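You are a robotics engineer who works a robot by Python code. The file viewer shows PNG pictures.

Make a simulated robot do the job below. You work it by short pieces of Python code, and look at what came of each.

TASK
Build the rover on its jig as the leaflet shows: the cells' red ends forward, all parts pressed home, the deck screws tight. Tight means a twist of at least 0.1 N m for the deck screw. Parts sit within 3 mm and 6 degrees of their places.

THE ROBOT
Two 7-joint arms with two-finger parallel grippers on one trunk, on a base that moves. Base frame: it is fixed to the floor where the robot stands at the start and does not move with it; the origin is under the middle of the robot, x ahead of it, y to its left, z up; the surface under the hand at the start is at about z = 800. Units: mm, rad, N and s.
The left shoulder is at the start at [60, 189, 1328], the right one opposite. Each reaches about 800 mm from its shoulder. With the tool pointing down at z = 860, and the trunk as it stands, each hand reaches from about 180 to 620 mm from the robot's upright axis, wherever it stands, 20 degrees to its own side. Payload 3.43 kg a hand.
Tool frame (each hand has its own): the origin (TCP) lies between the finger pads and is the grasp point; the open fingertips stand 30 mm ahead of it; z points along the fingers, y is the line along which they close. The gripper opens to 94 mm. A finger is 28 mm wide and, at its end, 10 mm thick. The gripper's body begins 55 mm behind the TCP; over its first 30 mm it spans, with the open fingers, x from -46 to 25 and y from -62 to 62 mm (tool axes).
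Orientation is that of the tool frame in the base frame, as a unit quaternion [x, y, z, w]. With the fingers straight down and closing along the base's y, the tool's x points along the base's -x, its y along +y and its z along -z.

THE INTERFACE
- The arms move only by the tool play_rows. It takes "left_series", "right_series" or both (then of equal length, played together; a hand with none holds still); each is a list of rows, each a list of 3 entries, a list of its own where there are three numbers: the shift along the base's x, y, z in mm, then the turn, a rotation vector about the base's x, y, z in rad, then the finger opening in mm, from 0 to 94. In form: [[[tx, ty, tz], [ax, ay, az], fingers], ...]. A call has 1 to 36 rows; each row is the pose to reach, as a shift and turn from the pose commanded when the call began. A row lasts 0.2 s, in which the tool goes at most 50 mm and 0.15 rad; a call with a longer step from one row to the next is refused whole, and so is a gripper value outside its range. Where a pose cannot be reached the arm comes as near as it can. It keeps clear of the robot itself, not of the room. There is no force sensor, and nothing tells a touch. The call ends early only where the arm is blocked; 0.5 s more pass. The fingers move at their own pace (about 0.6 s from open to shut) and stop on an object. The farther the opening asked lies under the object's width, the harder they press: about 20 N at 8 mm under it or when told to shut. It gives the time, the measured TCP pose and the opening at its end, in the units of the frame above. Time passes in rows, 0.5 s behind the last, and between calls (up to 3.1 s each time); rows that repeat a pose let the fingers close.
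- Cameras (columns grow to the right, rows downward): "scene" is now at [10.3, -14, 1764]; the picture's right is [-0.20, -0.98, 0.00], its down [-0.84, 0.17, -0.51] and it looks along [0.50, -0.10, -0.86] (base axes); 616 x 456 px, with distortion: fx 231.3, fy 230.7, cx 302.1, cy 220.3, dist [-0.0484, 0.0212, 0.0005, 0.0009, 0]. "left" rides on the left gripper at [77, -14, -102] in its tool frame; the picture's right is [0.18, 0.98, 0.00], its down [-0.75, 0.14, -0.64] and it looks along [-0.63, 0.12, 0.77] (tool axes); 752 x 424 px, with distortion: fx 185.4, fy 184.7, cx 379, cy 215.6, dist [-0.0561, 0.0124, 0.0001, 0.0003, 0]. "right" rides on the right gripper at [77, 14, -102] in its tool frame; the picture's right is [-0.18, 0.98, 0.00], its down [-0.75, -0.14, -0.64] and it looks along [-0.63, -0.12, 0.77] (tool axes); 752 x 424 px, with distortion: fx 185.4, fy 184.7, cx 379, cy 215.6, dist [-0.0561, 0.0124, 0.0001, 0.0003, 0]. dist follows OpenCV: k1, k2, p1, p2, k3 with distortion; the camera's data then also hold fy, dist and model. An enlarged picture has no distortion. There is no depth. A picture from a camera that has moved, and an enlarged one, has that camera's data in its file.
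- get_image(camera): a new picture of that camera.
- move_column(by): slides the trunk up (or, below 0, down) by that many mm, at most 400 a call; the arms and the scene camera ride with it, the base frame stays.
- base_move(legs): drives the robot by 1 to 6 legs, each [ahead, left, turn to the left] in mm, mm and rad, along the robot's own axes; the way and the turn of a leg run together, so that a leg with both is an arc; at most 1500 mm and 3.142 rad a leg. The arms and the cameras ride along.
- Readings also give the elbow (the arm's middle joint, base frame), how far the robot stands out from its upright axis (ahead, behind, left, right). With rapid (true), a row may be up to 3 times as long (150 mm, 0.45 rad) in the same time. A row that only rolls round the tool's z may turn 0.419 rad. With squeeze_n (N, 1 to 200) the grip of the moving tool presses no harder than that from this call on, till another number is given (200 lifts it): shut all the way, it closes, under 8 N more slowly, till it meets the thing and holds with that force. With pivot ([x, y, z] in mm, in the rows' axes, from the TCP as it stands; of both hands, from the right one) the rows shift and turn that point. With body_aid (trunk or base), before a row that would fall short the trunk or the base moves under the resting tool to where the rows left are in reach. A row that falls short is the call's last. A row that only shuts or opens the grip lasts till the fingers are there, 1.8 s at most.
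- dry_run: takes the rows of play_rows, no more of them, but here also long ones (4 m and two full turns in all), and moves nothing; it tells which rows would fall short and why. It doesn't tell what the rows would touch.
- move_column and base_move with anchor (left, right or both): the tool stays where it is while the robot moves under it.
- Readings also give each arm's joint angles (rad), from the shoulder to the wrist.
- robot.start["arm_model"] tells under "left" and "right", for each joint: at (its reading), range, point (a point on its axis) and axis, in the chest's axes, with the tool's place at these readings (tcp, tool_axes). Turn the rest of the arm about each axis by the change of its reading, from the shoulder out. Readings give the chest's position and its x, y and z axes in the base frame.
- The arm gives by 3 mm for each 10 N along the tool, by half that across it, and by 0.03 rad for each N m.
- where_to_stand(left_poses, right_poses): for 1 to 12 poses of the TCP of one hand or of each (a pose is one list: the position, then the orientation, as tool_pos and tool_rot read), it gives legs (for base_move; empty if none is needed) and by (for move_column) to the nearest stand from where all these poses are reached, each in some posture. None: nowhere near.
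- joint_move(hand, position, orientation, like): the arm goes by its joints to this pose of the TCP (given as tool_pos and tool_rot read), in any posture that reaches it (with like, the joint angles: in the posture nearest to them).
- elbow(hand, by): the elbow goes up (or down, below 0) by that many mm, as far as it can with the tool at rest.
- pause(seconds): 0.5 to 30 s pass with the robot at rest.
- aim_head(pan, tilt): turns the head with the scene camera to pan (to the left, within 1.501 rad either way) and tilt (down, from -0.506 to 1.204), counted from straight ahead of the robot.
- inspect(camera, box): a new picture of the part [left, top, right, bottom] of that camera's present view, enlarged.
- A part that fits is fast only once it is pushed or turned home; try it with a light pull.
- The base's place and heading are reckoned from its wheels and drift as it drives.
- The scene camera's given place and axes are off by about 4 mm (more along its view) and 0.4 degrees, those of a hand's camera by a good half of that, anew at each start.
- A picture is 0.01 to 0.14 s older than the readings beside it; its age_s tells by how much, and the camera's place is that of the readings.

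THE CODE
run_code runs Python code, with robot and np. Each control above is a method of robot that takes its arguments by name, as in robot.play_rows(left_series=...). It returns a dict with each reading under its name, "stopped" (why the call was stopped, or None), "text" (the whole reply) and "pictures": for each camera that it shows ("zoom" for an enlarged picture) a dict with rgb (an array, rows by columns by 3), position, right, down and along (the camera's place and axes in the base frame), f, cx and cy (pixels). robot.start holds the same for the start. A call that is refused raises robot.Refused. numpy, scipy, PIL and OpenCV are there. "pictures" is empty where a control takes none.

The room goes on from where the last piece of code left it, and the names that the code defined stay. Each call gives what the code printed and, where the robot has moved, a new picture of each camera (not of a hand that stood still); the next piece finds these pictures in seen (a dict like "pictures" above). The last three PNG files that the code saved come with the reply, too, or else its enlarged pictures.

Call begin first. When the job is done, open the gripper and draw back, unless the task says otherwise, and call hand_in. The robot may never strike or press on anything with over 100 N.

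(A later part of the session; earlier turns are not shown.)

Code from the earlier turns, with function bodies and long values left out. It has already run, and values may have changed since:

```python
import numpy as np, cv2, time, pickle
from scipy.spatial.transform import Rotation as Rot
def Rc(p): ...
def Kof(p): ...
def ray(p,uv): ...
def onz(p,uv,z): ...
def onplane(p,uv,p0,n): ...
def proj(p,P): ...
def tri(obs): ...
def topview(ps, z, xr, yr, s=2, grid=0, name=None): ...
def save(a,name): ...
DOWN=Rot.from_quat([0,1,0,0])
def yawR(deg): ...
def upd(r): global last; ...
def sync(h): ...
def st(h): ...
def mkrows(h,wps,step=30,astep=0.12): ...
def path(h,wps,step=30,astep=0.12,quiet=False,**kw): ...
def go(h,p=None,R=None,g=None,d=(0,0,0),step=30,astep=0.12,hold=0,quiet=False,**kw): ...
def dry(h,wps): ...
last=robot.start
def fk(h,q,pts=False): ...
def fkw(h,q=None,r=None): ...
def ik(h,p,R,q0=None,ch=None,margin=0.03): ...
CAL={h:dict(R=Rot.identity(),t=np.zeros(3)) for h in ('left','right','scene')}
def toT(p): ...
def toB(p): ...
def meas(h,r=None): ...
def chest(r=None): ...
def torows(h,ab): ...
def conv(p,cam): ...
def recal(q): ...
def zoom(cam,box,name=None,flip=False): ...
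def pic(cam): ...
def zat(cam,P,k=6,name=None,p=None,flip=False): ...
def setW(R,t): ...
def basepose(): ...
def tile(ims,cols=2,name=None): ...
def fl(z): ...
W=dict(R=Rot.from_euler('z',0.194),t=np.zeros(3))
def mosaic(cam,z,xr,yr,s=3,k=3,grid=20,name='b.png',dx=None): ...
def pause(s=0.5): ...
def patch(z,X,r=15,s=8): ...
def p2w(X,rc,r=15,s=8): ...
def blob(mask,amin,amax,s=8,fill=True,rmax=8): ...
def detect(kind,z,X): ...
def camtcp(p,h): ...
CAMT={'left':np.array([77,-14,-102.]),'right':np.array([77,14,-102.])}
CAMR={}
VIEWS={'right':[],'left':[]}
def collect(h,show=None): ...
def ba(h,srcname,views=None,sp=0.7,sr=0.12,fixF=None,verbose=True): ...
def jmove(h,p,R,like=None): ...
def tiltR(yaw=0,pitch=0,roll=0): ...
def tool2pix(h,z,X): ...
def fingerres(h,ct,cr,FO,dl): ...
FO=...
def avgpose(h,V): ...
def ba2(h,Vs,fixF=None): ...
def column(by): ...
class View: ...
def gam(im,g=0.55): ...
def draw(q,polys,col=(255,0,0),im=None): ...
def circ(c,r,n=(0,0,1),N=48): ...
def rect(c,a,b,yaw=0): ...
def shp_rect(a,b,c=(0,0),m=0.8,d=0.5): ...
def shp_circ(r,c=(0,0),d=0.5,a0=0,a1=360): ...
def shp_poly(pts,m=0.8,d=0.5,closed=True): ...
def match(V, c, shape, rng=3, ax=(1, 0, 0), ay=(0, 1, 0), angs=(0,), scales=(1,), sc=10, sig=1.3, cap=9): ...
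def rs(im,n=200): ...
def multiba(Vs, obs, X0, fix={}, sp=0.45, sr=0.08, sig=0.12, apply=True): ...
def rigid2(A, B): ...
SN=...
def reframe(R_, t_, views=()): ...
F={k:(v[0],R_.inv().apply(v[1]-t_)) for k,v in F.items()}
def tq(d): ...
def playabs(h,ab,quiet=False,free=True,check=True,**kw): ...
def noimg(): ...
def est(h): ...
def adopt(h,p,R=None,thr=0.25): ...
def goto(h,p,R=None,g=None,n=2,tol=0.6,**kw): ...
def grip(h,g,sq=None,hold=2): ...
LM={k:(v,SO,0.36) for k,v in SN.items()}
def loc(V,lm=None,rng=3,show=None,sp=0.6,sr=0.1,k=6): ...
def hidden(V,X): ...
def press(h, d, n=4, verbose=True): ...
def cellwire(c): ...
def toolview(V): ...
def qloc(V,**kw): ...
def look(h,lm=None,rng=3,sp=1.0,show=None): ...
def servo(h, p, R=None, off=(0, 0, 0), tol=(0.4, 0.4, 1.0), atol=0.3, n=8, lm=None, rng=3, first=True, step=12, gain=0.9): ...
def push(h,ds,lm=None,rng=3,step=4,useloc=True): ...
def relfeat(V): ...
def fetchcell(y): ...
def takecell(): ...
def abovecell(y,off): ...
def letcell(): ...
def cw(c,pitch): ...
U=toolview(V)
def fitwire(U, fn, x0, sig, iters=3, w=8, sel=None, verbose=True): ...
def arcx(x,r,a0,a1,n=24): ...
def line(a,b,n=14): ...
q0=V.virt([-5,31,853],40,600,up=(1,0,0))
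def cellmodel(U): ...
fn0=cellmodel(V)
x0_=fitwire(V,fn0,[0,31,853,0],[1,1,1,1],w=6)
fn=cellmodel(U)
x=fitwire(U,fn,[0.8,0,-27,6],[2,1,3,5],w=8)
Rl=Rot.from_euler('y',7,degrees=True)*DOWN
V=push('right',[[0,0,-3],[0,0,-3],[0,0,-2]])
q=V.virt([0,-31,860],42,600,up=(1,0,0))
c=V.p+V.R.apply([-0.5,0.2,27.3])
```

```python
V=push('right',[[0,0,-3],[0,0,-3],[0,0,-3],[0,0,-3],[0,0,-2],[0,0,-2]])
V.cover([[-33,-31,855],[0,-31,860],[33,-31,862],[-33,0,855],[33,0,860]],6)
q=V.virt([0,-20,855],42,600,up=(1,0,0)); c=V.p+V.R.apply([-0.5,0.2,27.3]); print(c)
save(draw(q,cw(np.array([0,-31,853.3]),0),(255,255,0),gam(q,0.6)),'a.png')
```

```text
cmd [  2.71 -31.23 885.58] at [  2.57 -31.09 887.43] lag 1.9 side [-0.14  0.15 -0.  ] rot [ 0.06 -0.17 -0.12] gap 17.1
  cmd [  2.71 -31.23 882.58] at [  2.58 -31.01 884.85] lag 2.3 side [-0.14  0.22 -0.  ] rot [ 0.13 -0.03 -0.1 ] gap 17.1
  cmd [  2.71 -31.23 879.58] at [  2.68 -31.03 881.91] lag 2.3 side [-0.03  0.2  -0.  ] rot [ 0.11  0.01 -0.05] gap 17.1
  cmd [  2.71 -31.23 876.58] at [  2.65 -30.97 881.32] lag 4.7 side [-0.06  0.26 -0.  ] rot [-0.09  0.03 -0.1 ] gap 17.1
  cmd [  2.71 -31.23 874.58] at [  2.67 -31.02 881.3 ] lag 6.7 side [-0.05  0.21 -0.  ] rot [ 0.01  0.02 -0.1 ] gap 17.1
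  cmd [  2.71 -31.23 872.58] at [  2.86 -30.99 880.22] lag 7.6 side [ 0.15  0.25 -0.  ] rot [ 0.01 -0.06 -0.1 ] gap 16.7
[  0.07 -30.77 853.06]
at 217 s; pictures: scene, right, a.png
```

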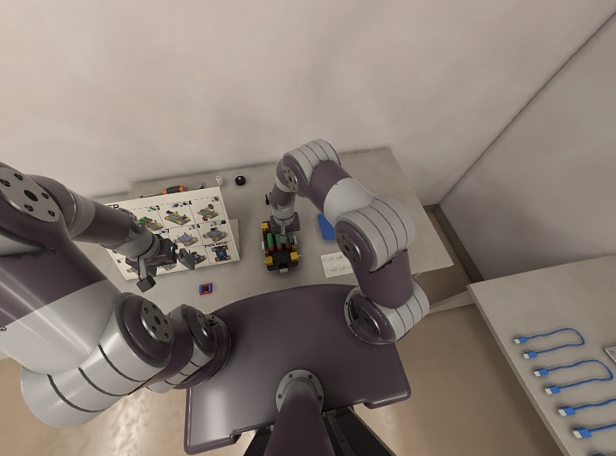

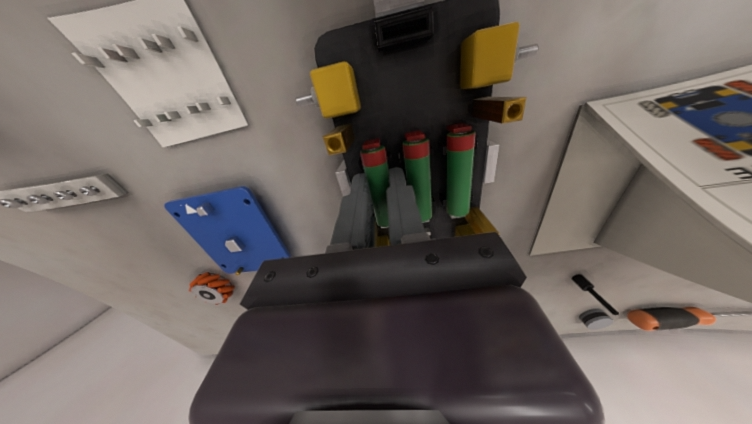

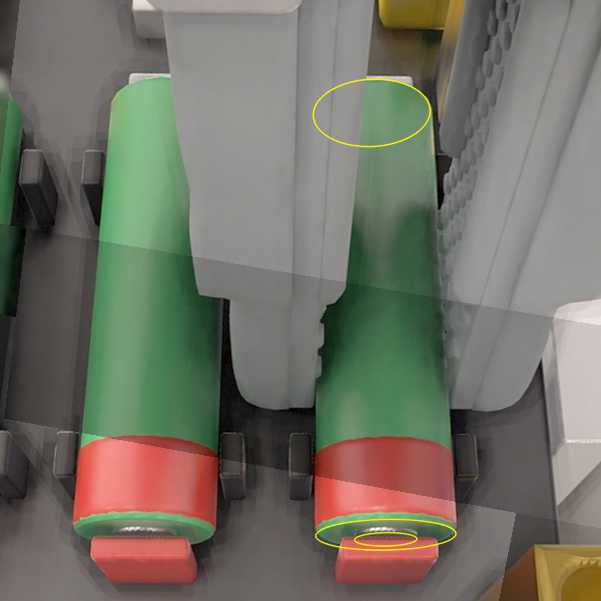

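```python
letcell()
SV=[]
for p_,yaw in [([-60,-15,925],0),([-95,-20,925],80),([-95,20,925],-80)]:
    go('right',p=p_,R=yawR(yaw),g=94,astep=0.14,quiet=True); V=look('right',rng=4); V.area(848,(-110,-80),(-22,22),6); SV.append(V); print(V.msg)
ims=[gam(V.virt([-95,0,845],26,520,up=(0,0,1),asp=0.75),0.4) for V in SV]+[gam(V.plane([-95,0,849],[0,-1,0],[1,0,0],26,15,10,5),0.4) for V in SV]
tile(ims,3,'a.png')
```

```text
right gap 23.2
loc {'sNL': 0.48, 'sNR': 0.43, 'sFL': 0.45, 'sFR': 0.24} E [ 0.06 -0.73 -0.02 -0.01  0.01 -0.01] res [0.11 0.07 0.07] tcp [  3.93 -30.65 907.7 ] rot [ 0.06  7.11 -0.02]
loc {'sNR': 0.44} E [-0.83 -1.27 -0.16 -0.01  0.01 -0.01] res [0.02] tcp [-61.65 -14.41 924.66] rot [ 0.27  0.09 -0.1 ]
loc {'sNL': 0.41, 'sNR': 0.44, 'sFR': 0.38} E [-0.47 -1.59 -0.31 -0.07 -0.04  0.07] res [0.07 0.02 0.06] tcp [-97.66 -19.92 927.02] rot [ 0.09 -0.03 80.03]
loc {'sNL': 0.43, 'sNR': 0.47, 'sFL': 0.38} E [-0.46 -0.32 -0.17  0.   -0.02 -0.05] res [0.04 0.01 0.05] tcp [-96.4   20.22 926.39] rot [ -0.29  -0.16 -80.23]
at 230 s; pictures: scene, right, a.png
```

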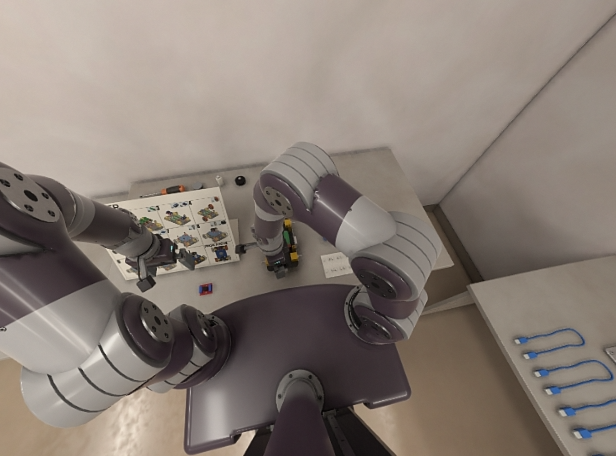

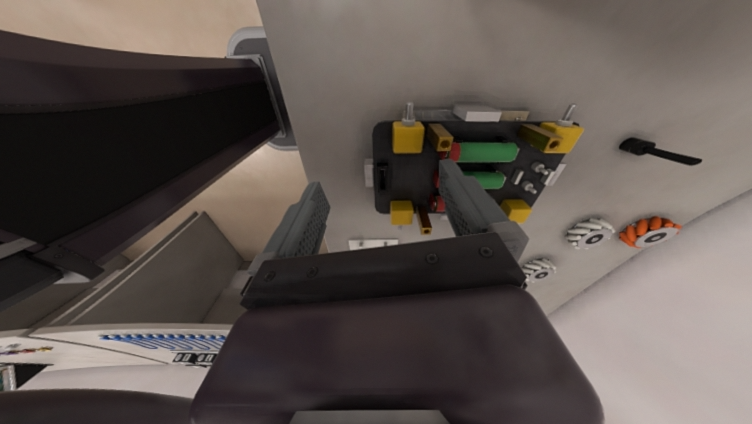

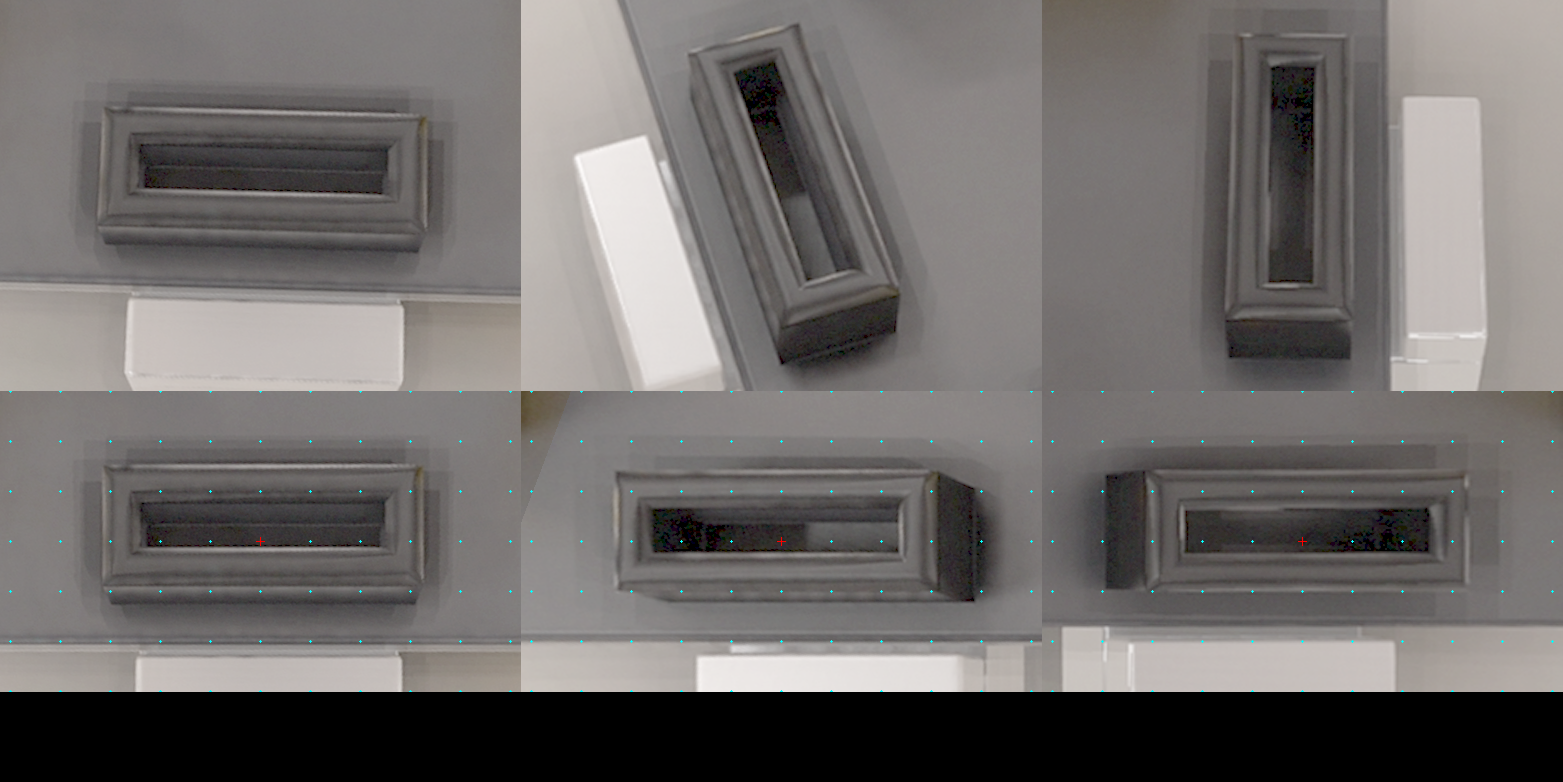

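```python
go('right',p=[-100,-200,940],R=yawR(-40),quiet=True)
NV=[]
for p_,yaw in [([-137,-440,890],-90),([-170,-435,880],0),([-137,-410,890],90)]:
    go('right',p=p_,R=yawR(yaw),astep=0.14,quiet=True); V=View('right'); V.area(820,(-150,-120),(-450,-400),6); NV.append(V); print(V.p,last['right_joint angles'])
QN=[V.virt([-136,-423,818],32,520,up=(0,0,1)) for V in NV]
tile([gam(q,0.7) for q in QN],3,'a.png')
```

```text
[-137.86 -439.06  892.05] [0.922, 0.442, 0.84, 1.651, -0.009, 0.208, 0.654]
[-170.32 -434.66  880.38] [1.0, 0.428, 0.89, 1.693, -0.017, 0.133, -0.981]
[-138.1  -409.97  890.82] [0.86, 0.382, 0.874, 1.728, -0.012, 0.155, -2.417]
at 242 s; pictures: scene, right, a.png
```

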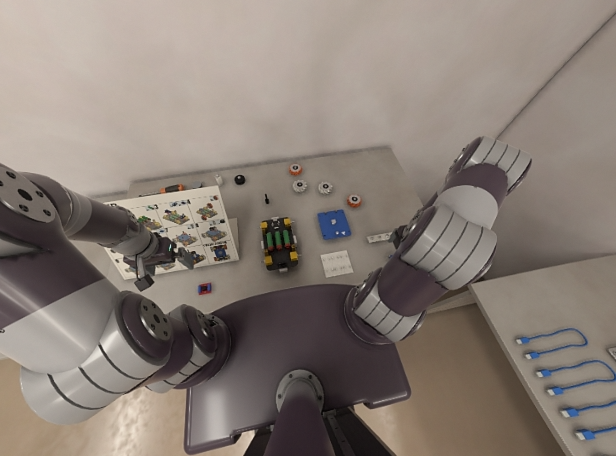

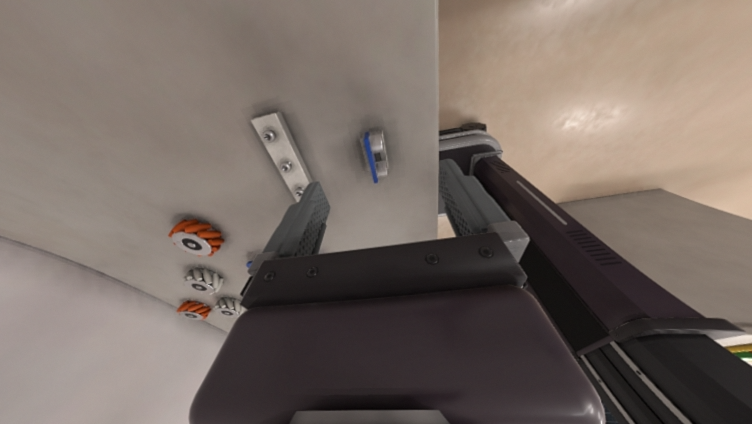

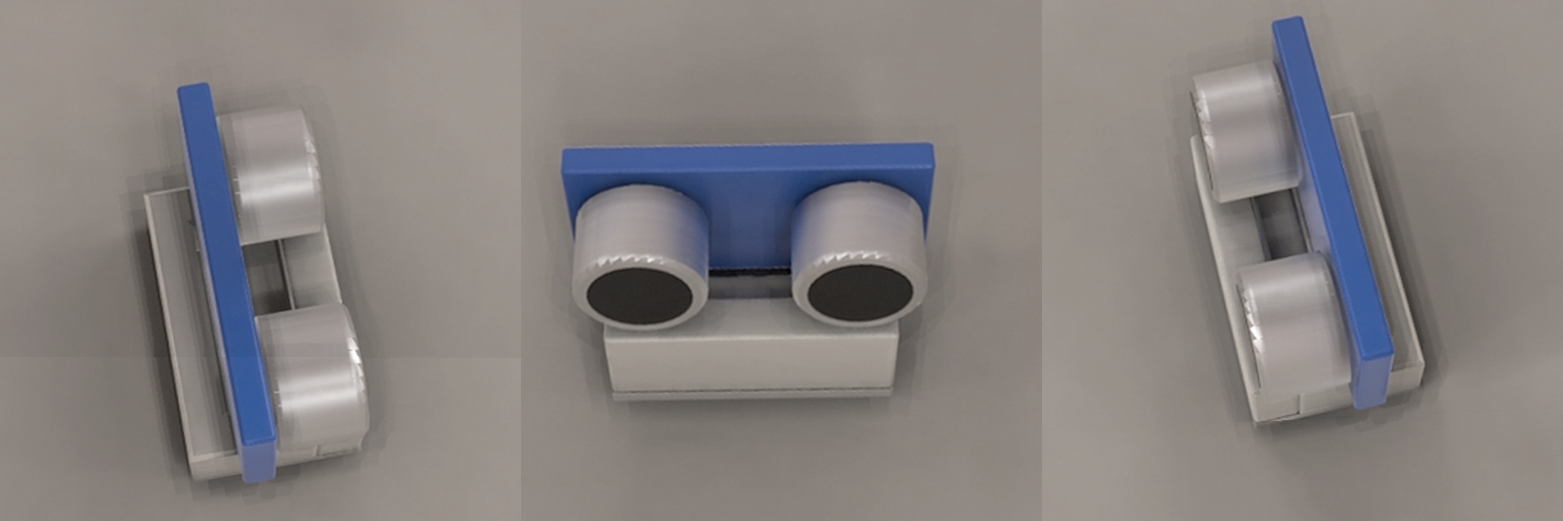

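```python
c=tri([(QN[0],(226,264)),(QN[1],(227,158)),(QN[2],(290,188))]); print(c)
def locate(Vs,c,shape,rng=2,angs=(0,),name=None,n=200,ba=False,**kw):
    ms=[match(V,c,shape,rng,angs=angs,**kw) for V in Vs]
    X,r=tri([(V.full,proj(V.full,m[0])) for V,m in zip(Vs,ms)])
    print('X',X,'res',r,'ang',[round(float(m[1]),2) for m in ms],'scale',[round(float(m[2]),3) for m in ms],'score',[round(m[3],2) for m in ms])
    if name: tile([rs(m[4],n) for m in ms],len(ms),name)
    return X,ms
X,ms=locate(NV,c[0],shp_rect(3.4,44),angs=np.arange(-3,3.1,0.25))
sx=X
print(tri([(QN[0],(313,170)),(QN[1],(339,292)),(QN[2],(196,330))]))
a=NV[1].plane([X[0]-1.7,X[1],X[2]-12],[0,-1,0],[0,0,1],28,22,9,5); b=NV[1].plane([X[0]-13.7,X[1],X[2]-12],[0,-1,0],[0,0,1],28,22,9,5)
c_=NV[0].plane([X[0],X[1],X[2]-10],[0,-1,0],[1,0,0],28,22,9,5)
tile([gam(a,0.7),gam(b,0.7),gam(c_,0.7)],3,'a.png')
```

```text
(array([-131.14, -419.24,  830.93]), array([0.58, 0.8 , 0.82]))
X [-131.31 -419.22  832.2 ] res [0.38 0.18 0.52] ang [0.0, 0.0, -0.5] scale [1.0, 1.0, 1.0] score [0.37, 0.33, 0.32]
(array([-144.84, -431.79,  823.35]), array([0.78, 0.52, 1.01]))
at 242 s; pictures: a.png
```

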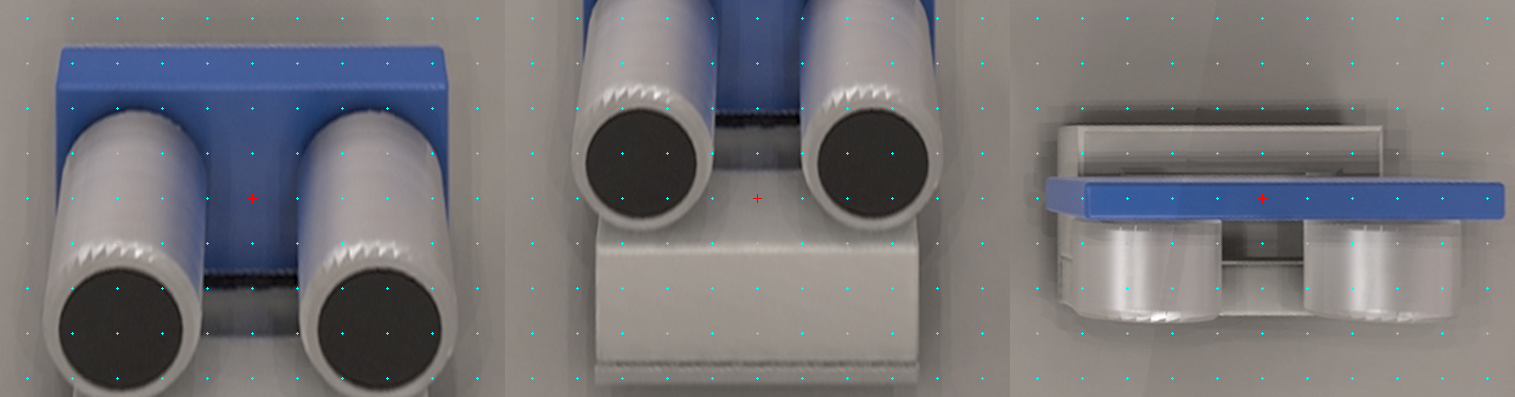

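```python
LS={'s':(np.array([-131.3,-419.2,832.1]),shp_rect(3.6,43.6),0.25)}
go('right',p=[-136.8,-419.2,890],R=yawR(0),astep=0.14,g=32,quiet=True)
go('right',p=[-136.8,-419.2,880],R=yawR(-90),astep=0.14,quiet=True)
V=servo('right',[-136.8,-419.2,870],yawR(-90),lm=LS,tol=(0.7,0.7,2),atol=0.4)
go('right',d=[0,0,846-V.p[2]],step=8,free=False)
V=look('right',lm=LS); print(V.p)
g=grip('right',0)
V1=View('right'); V1.cover([[-136,-405,822],[-136,-430,822]],6)
go('right',d=[0,0,12],step=4); go('right',d=[0,0,20],step=8)
V=View('right'); V.cover([V.p+[0,y,z] for y in (-20,20) for z in (-15,-40)],6)
tile([gam(V1.virt(V1.p+[0,0,-25],30,600),0.6),gam(V.virt(V.p+[0,0,-25],30,600),0.6)],2,'a.png')
```

```text
servo 1 err [-0.48 -0.23 -1.57] rot [-0.08 -0.07  0.04] tcp [-137.28 -419.43  868.43] loc {'s': 0.44} gap 31.6
right meas [-138.   -418.95  847.3 ] err [-0.72  0.48  1.3 ] roterr(deg) [-0.01  0.   -0.2 ] gap 31.6 stopped None t 250.5
[-137.71 -418.68  847.27]
right gap 14.2
right meas [-137.28 -419.4   858.1 ] err [0.   0.02 0.1 ] roterr(deg) [-0.01  0.   -0.36] gap 14.3 stopped None t 253.5
right meas [-138.67 -418.71  880.2 ] err [-1.39  0.72  2.2 ] roterr(deg) [-0.01  0.   -0.2 ] gap 14.3 stopped None t 254.6
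at 255 s; pictures: scene, right, a.png
```

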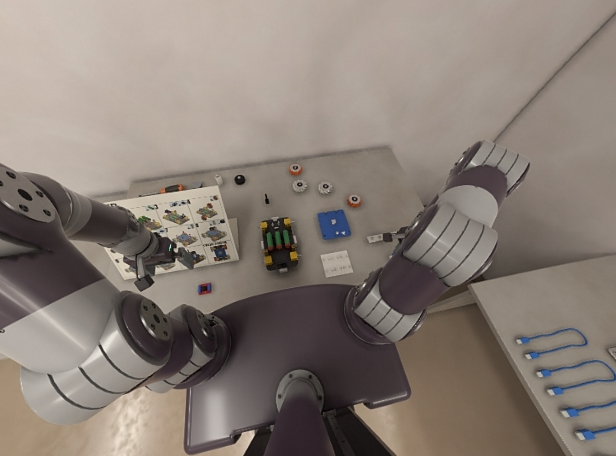

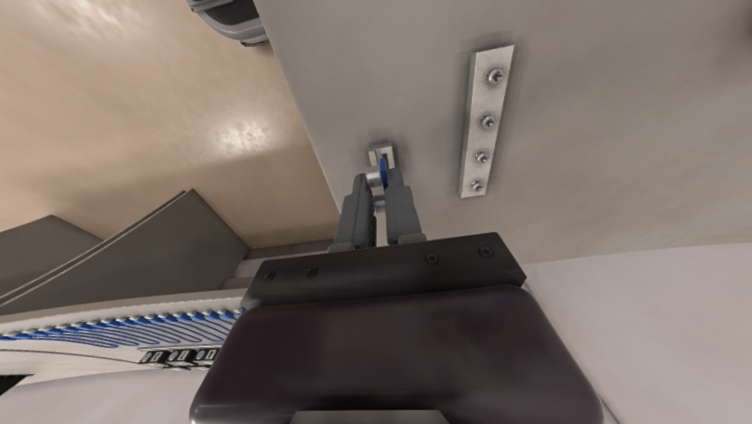

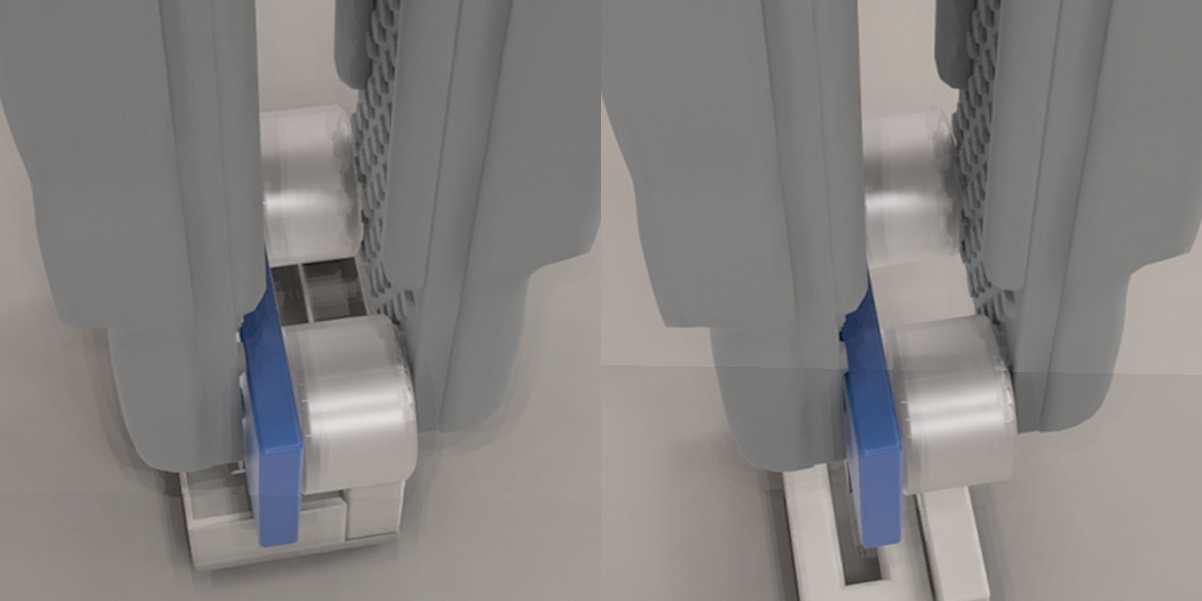

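```python
go('right',d=[0,0,60],quiet=True)
sync('left'); print(meas('left')[0])
go('left',p=[-110,120,1000],R=DOWN)
LV=[]
for p_,R_ in [([0,15,960],yawR(0)),([0,0,935],yawR(0)),([0,20,950],yawR(-75)),([0,-15,950],yawR(75)),([10,-10,950],yawR(130)),([0,0,950],yawR(0)),([0,10,935],tiltR(0,-18))]:
    try: go('left',p=p_,R=R_,astep=0.14,quiet=True)
    except RuntimeError as ex: print(ex); continue
    V=View('left'); o={}
    for k,(X,shape,thr) in LM.items():
        if hidden(V,X) or not V.sees(circ(X,7),2): continue
        V.cover([X],6,120); P,a_,s_,sco,im=match(V,X,shape,6)
        if sco>0.33: v=Rc(V.full).T@(P-V.o); o[k]=(v[:2]/v[2],P,sco)
    pos,M=pic('left')['raw']
    VIEWS['left'].append(dict(raw=(pos,M),obs=o,meas=V.meas)); print({k:(x[1]-LM[k][0],round(x[2],2)) for k,x in o.items()})
go('left',p=[-150,100,950],R=DOWN,quiet=True)
FPL=[];ims=[]
for g in (94,40,6):
    go('left',g=g,hold=3,quiet=True); p=pic('left'); gg=last['left_finger_gap']
    for sg in (1,-1):
        Xt=np.array([0,sg*gg/2,30]); v=CAMR['left'].inv().apply(Xt-CAMT['left']); uv=v[:2]/v[2]*185+[379,215.6]
        z=zat('left',uv,6,p=p); FPL.append((gg,sg,z)); im=gam(z,0.7)
        uvs=tool2pix('left',z,[[14,sg*(gg/2+0.9),30],[-14,sg*(gg/2+0.9),30]]); print(gg,sg,uvs.round(0).tolist())
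        for uv in uvs: cv2.drawMarker(im,tuple(int(round(a)) for a in uv),(255,0,0),cv2.MARKER_CROSS,9,1)
        ims.append(im[60:360,250:550])
tile(ims,3,'a.png')
```

```text
[-111.17  298.1  1050.  ]
left meas [-110.16  121.49 1000.4 ] err [-0.16  1.49  0.4 ] roterr(deg) [ 0.13  0.1  -0.12] gap 93.9 stopped None t 258.2
{'sNL': (array([-1.78,  0.96,  0.  ]), 0.41), 'sNR': (array([-2.07,  0.78,  0.  ]), 0.41), 'sFL': (array([-1.4 ,  0.78,  0.  ]), 0.42)}
{'sNL': (array([-1.52,  2.03,  0.  ]), 0.44), 'sNR': (array([-1.97,  1.55,  0.  ]), 0.41), 'sFL': (array([-0.95,  1.63,  0.  ]), 0.46), 'sFR': (array([-1.77,  1.27,  0.  ]), 0.37)}
{'sNL': (array([0.26, 3.84, 0.  ]), 0.48), 'sFL': (array([0.49, 3.62, 0.  ]), 0.39), 'sFR': (array([-0.1 ,  3.87,  0.  ]), 0.45)}
{'sNL': (array([ 0.52, -0.86,  0.  ]), 0.45), 'sNR': (array([ 0.2 , -1.27,  0.  ]), 0.45), 'sFL': (array([ 0.81, -1.45,  0.  ]), 0.43), 'sFR': (array([ 0.34, -1.62,  0.  ]), 0.43)}
{'sNL': (array([ 2.94, -1.73,  0.  ]), 0.42), 'sFR': (array([ 2.74, -1.96,  0.  ]), 0.43)}
{'sNL': (array([-2.01,  1.99,  0.  ]), 0.43), 'sNR': (array([-2.24,  1.69,  0.  ]), 0.41), 'sFL': (array([-1.59,  1.66,  0.  ]), 0.46), 'sFR': (array([-2.2,  1.5,  0. ]), 0.38)}
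{'sNL': (array([-1.13,  2.67,  0.  ]), 0.4), 'sNR': (array([-1.5 ,  1.83,  0.  ]), 0.4), 'sFL': (array([-0.24,  2.48,  0.  ]), 0.42), 'sFR': (array([-0.77,  1.78,  0.  ]), 0.35)}
DRY: left hand would fall short: row 6 (row 6: the arm would meet the robot's body; short by 27.0 mm and 0.052 rad; the last pose is in reach with the trunk moved by -50.0 mm; with body_aid the robot looks for a place from which the rows are in reach)
Traceback (most recent call last):
  File "code50", line 15, in <module>
    go('left',p=[-150,100,950],R=DOWN,quiet=True)
    ~~^^^^^^^^^^^^^^^^^^^^^^^^^^^^^^^^^^^^^^^^^^^
RuntimeError: dry
at 278 s; pictures: scene, right, left, 1022_zoom.png, 1023_zoom.png, 1024_zoom.png
```

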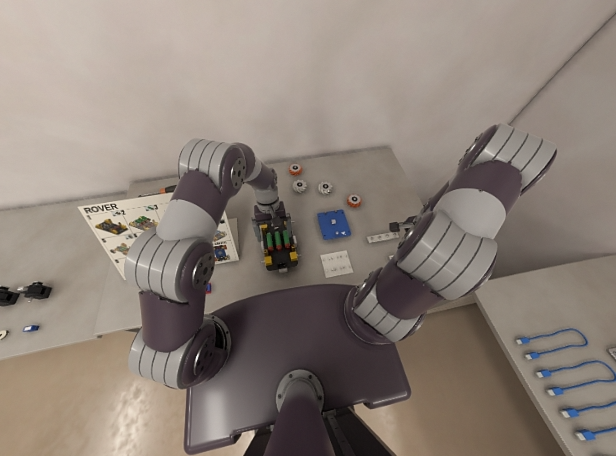

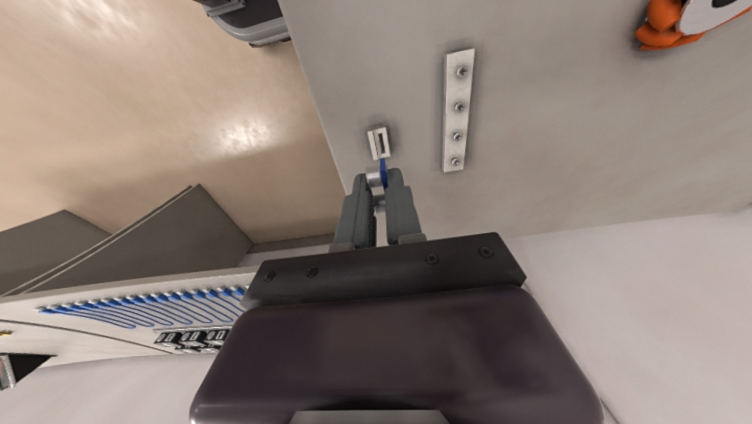

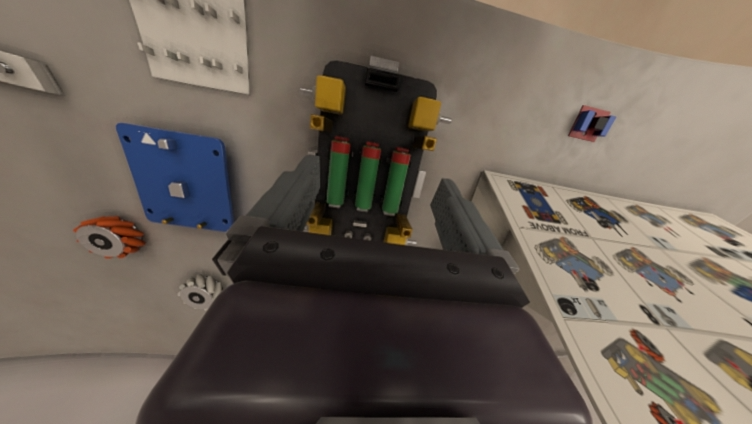

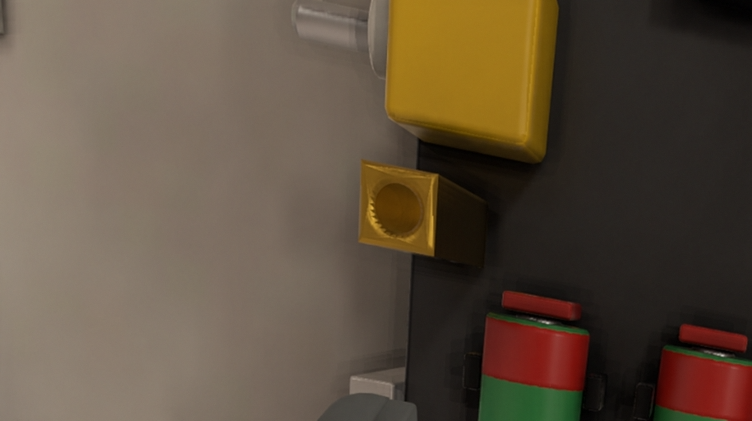

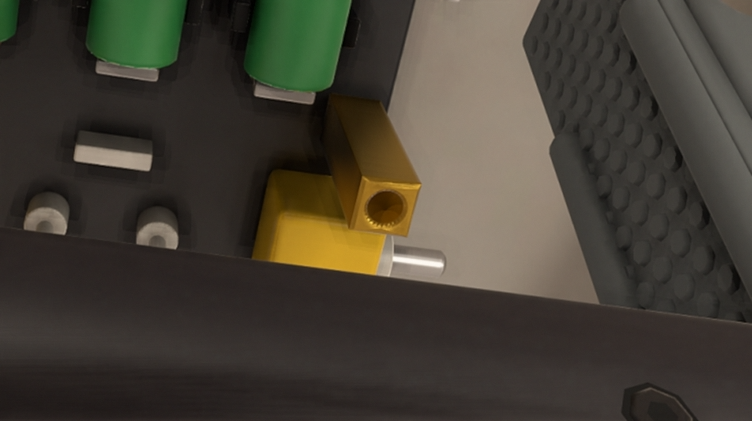

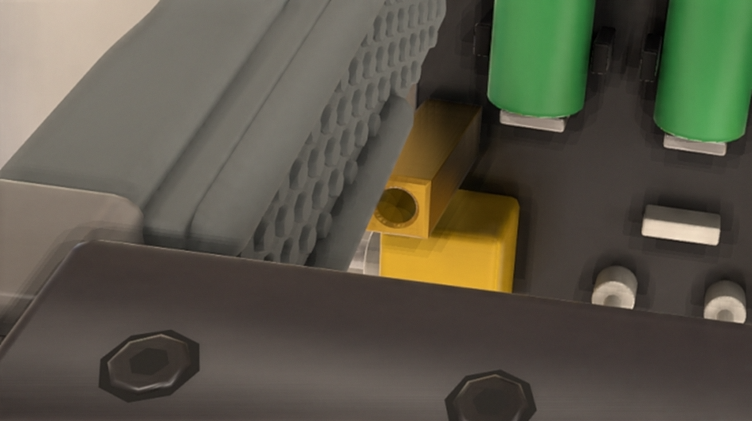

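```python
go('left',p=[-60,90,950],R=DOWN,quiet=True)
FPL=[];ims=[]
for g in (94,40,6):
    go('left',g=g,hold=3,quiet=True); p=pic('left'); gg=last['left_finger_gap']
    for sg in (1,-1):
        Xt=np.array([0,sg*gg/2,30]); v=CAMR['left'].inv().apply(Xt-CAMT['left']); uv=v[:2]/v[2]*185+[379,215.6]
        z=zat('left',uv,6,p=p); FPL.append((gg,sg,z)); im=gam(z,0.7)
        uvs=tool2pix('left',z,[[14,sg*(gg/2+0.9),30],[-14,sg*(gg/2+0.9),30]]); print(gg,sg,uvs.round(0).tolist())
        for uv in uvs: cv2.drawMarker(im,tuple(int(round(a)) for a in uv),(255,0,0),cv2.MARKER_CROSS,9,1)
        ims.append(cv2.resize(im[90:340,300:450],None,fx=2,fy=2))
tile(ims,6,'a.png')
```

```text
93.9 1 [[412.0, 132.0], [342.0, 290.0]]
93.9 -1 [[379.0, 118.0], [384.0, 300.0]]
39.9 1 [[406.0, 128.0], [354.0, 293.0]]
39.9 -1 [[383.0, 122.0], [364.0, 298.0]]
5.6 1 [[404.0, 123.0], [364.0, 293.0]]
5.6 -1 [[388.0, 119.0], [354.0, 292.0]]
at 283 s; pictures: scene, left, a.png
```

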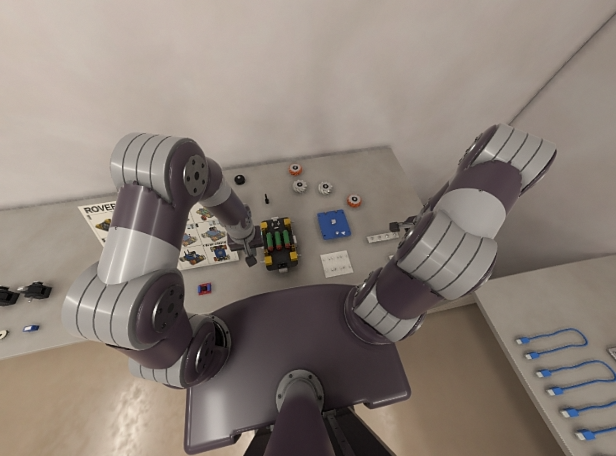

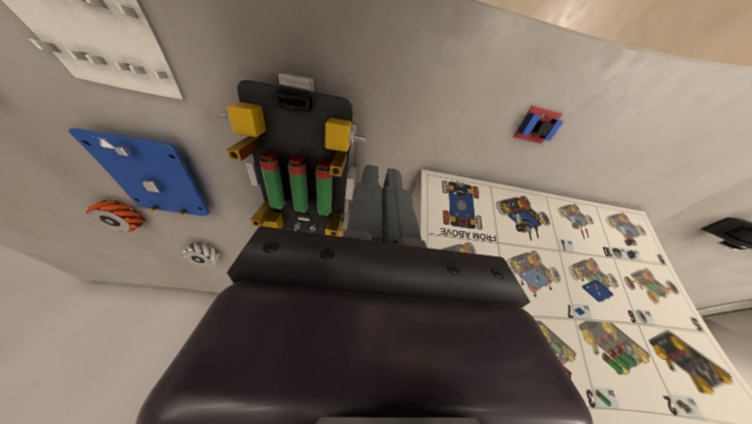

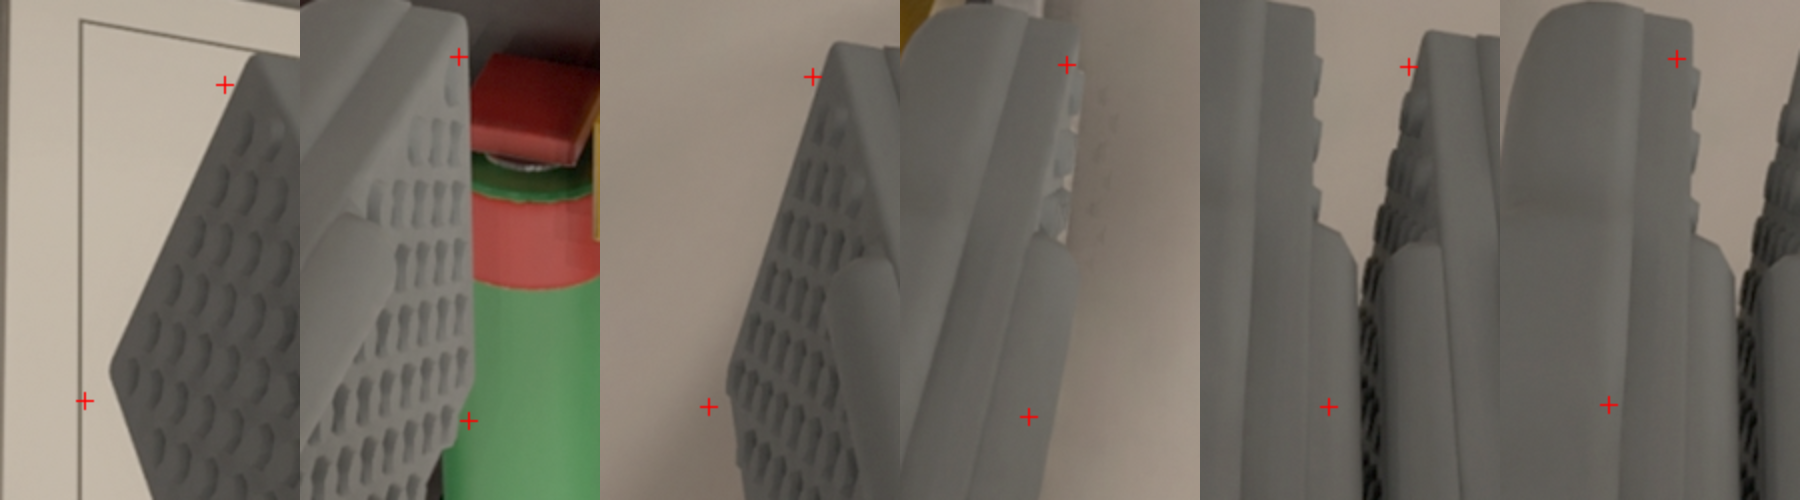

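```python
FO['left']=[(FPL[0][2],93.9,1,1,(427,116.5)),(FPL[0][2],93.9,1,-1,(354.5,275.5)),(FPL[1][2],93.9,-1,1,(383.5,96.5)),(FPL[1][2],93.9,-1,-1,(387.5,282.5)),(FPL[2][2],39.9,1,1,(416.5,110.5)),(FPL[2][2],39.9,1,-1,(363,279)),(FPL[3][2],39.9,-1,1,(390.5,101.5)),(FPL[4][2],5.6,1,1,(412.5,105)),(FPL[5][2],5.6,-1,1,(396.5,100))]
for k in SN: F[k]=('so',SN[k])
s=ba2('left',VIEWS['left']); print(s[2])
s2=ba2('left',VIEWS['left'],fixF=SN); print(s2[2])
CAL['left']=dict(t=s[0],R=s[1])
pickle.dump(dict(CAL=CAL,W=W,CAMR=CAMR),open('cal.pkl','wb'))
BV=[]
for p_,yaw in [([-110,290,920],0),([-110,290,900],70),([-110,290,900],-70)]:
    go('left',p=p_,R=yawR(yaw),g=94,astep=0.14,quiet=True); V=View('left'); V.area(808,(-135,-85),(265,315),6); BV.append(V); print(V.p,last['left_joint angles'])
QB=[V.virt([-110,290,808],36,520,up=(0,0,1)) for V in BV]
tile([gam(q,0.6) for q in QB],3,'a.png')
```

```text
t(tool) [-2.97 -0.61  0.51] rot [-0.05  0.02 -0.1 ] dl 0.8942415918727891 rms 0.030585851809825593 finger [-0.14 -0.14 -0.31  0.21 -0.08  0.07 -0.15  0.16  0.11 -0.13 -0.02  0.01 -0.05  0.05  0.09 -0.17 -0.   -0.01] E [0.44 0.39 0.18] [0.01 0.01 0.02]
{'sFL': array([ 46.34,  49.81, 881.15]), 'sFR': array([ 46.1 , -48.06, 880.83]), 'sNL': array([-43.71,  49.92, 881.22]), 'sNR': array([-43.87, -47.96, 881.05])}
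t(tool) [-2.85 -0.57  0.13] rot [ 0.02 -0.   -0.14] dl 0.9670728536403257 rms 0.03031872898958238 finger [-0.17 -0.01 -0.31  0.29  0.02  0.15 -0.06  0.19  0.15 -0.01  0.03  0.09 -0.03  0.14  0.18 -0.05 -0.04  0.08] E [0.53 0.38 0.22] [0.01 0.01 0.03]
{'sFL': array([ 45.54,  49.26, 881.12]), 'sFR': array([ 45.34, -48.68, 880.91]), 'sNL': array([-44.58,  49.35, 881.18]), 'sNR': array([-44.69, -48.65, 881.09])}
[-108.56  293.58  920.32] [0.431, 0.213, 0.834, 2.033, 0.019, 0.058, -0.452]
[-108.28  290.91  898.81] [0.415, 0.197, 0.92, 1.962, -0.017, 0.065, 0.819]
[-108.72  290.21  898.87] [0.415, 0.318, 0.716, 2.105, -0.36, 0.0, -1.283]
at 292 s; pictures: scene, left, a.png
```

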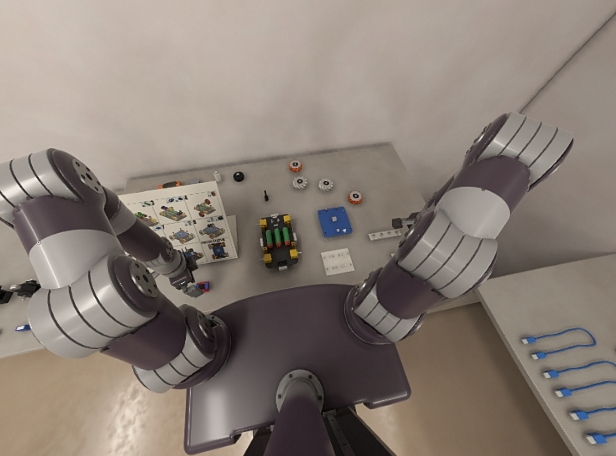

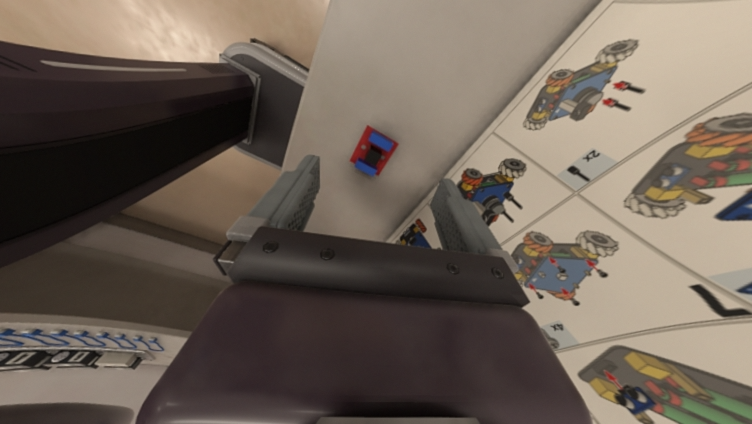

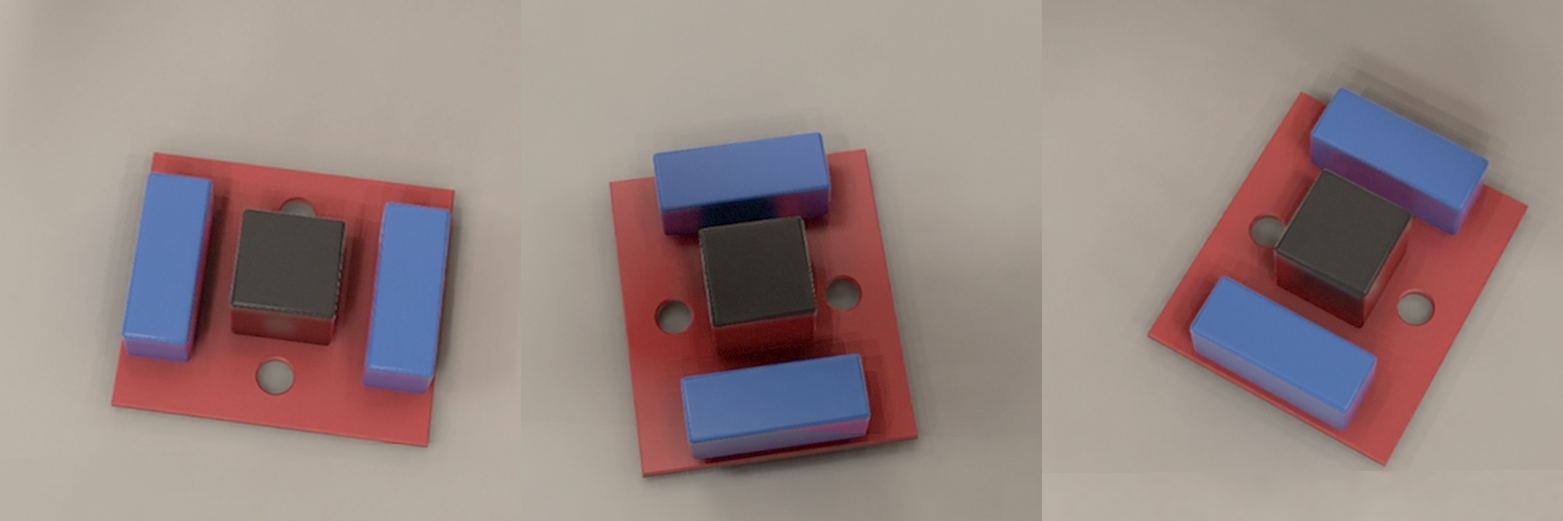

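```python
go('left',p=[-110,300,960],R=yawR(0),astep=0.14,quiet=True)
V=View('right'); V.cover([V.p+[5,20,-15],V.p+[5,20,-35]],6); U=toolview(V)
def sonar(x):
    c=x[:3]; R=Rot.from_euler('y',x[3],degrees=True)*Rot.from_euler('x',x[4],degrees=True); a=21.85; b=1.9
    L=[line([-a,-b,0],[-a,b,0],7),line([-a,-b,-20],[-a,b,-20],7),line([-a,-b,0],[-2,-b,0]),line([-a,b,0],[-8,b,0]),line([-a,-b,0],[-a,-b,-20]),line([-a,b,0],[-a,b,-20])]
    return [R.apply(P)+c for P in L]
x=fitwire(U,sonar,[0,5.6,-15.2,0,0],[2,1,0.2,2,1],w=9)
save(draw(U.virt([-15,3,-22],16,500,up=(1,0,0)),sonar(x),(255,255,0)),'a.png')
soff=DOWN.inv().apply(x[:3]+Rot.from_euler('y',x[3],degrees=True).apply([0,0,-28.5])); print(soff)
```

```text
fit [  0.42   5.44 -15.19   0.07   0.69] n 52 med px 0.32
[-0.39  5.44 43.69]
at 295 s; pictures: scene, left, a.png
```

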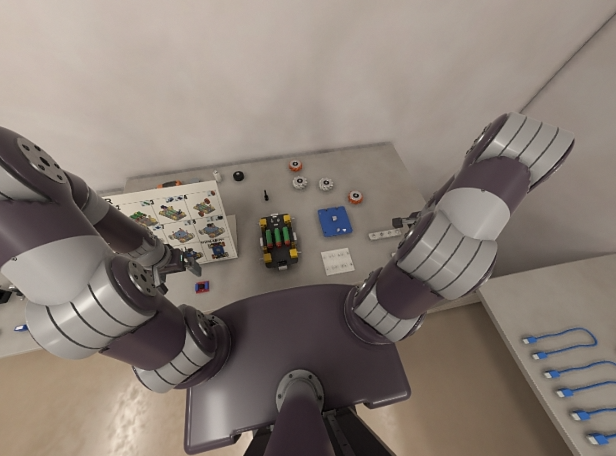

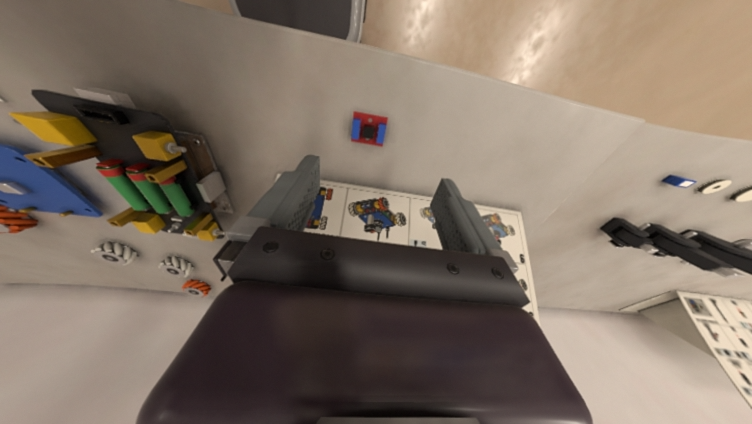

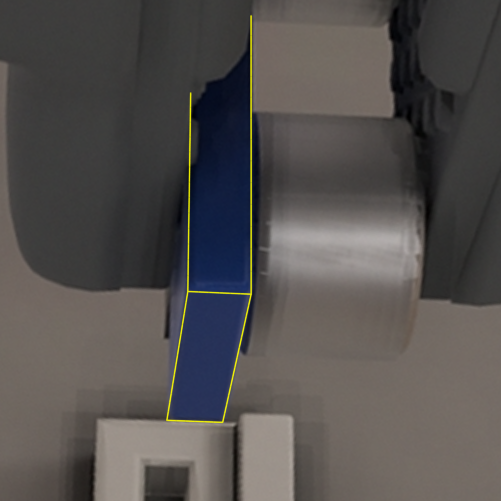

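```python
soff=np.array([-0.39,5.65,43.7])
path('right',[dict(p=[-100,-200,945],R=yawR(-90)),dict(p=[-99.6,0,940]),dict(p=[-99.6,0,905],step=12)],quiet=True)
V=look('right',rng=5,show='b.png'); print(V.msg); adopt('right',V.p,V.R)
V=servo('right',[-93.9,0,851],yawR(-90),off=soff,tol=(0.3,0.35,1.2))
print(V.msg)
V=push('right',[[0,0,-2.5],[0,0,-2]])
V.cover([[-94,15,850],[-94,-10,850]],6)
save(gam(V.virt([-94,10,853],25,600),0.5),'a.png')
```

```text
loc {'sNL': 0.43, 'sNR': 0.47, 'sFL': 0.37, 'sFR': 0.42} E [ 0.12 -1.17 -0.1   0.01  0.01  0.01] res [0.06 0.07 0.06 0.05] tcp [-100.45    0.01  904.93] rot [ -0.07  -0.12 -89.92]
servo 2 err [-0.29 -0.22 -0.05] rot [-0.09 -0.04  0.08] tcp [-99.87   0.23 894.65] loc {'sNL': 0.44, 'sFL': 0.38, 'sFR': 0.41} gap 14.3
loc {'sNL': 0.44, 'sFL': 0.38, 'sFR': 0.41} E [-0.87 -1.04 -0.27  0.03  0.   -0.09] res [0.02 0.04 0.04] tcp [-99.87   0.23 894.65] rot [ -0.04  -0.1  -89.92]
  cmd [-99.87   0.23 892.15] at [-100.01    0.08  891.59] lag -0.6 side [-0.14 -0.15 -0.  ] rot [ 0.11 -0.07 -0.27] gap 14.3
  cmd [-99.87   0.23 890.15] at [-99.95   0.11 889.91] lag -0.2 side [-0.08 -0.12 -0.  ] rot [ 0.06 -0.01 -0.27] gap 14.3
at 306 s; pictures: scene, right, b.png, a.png
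```

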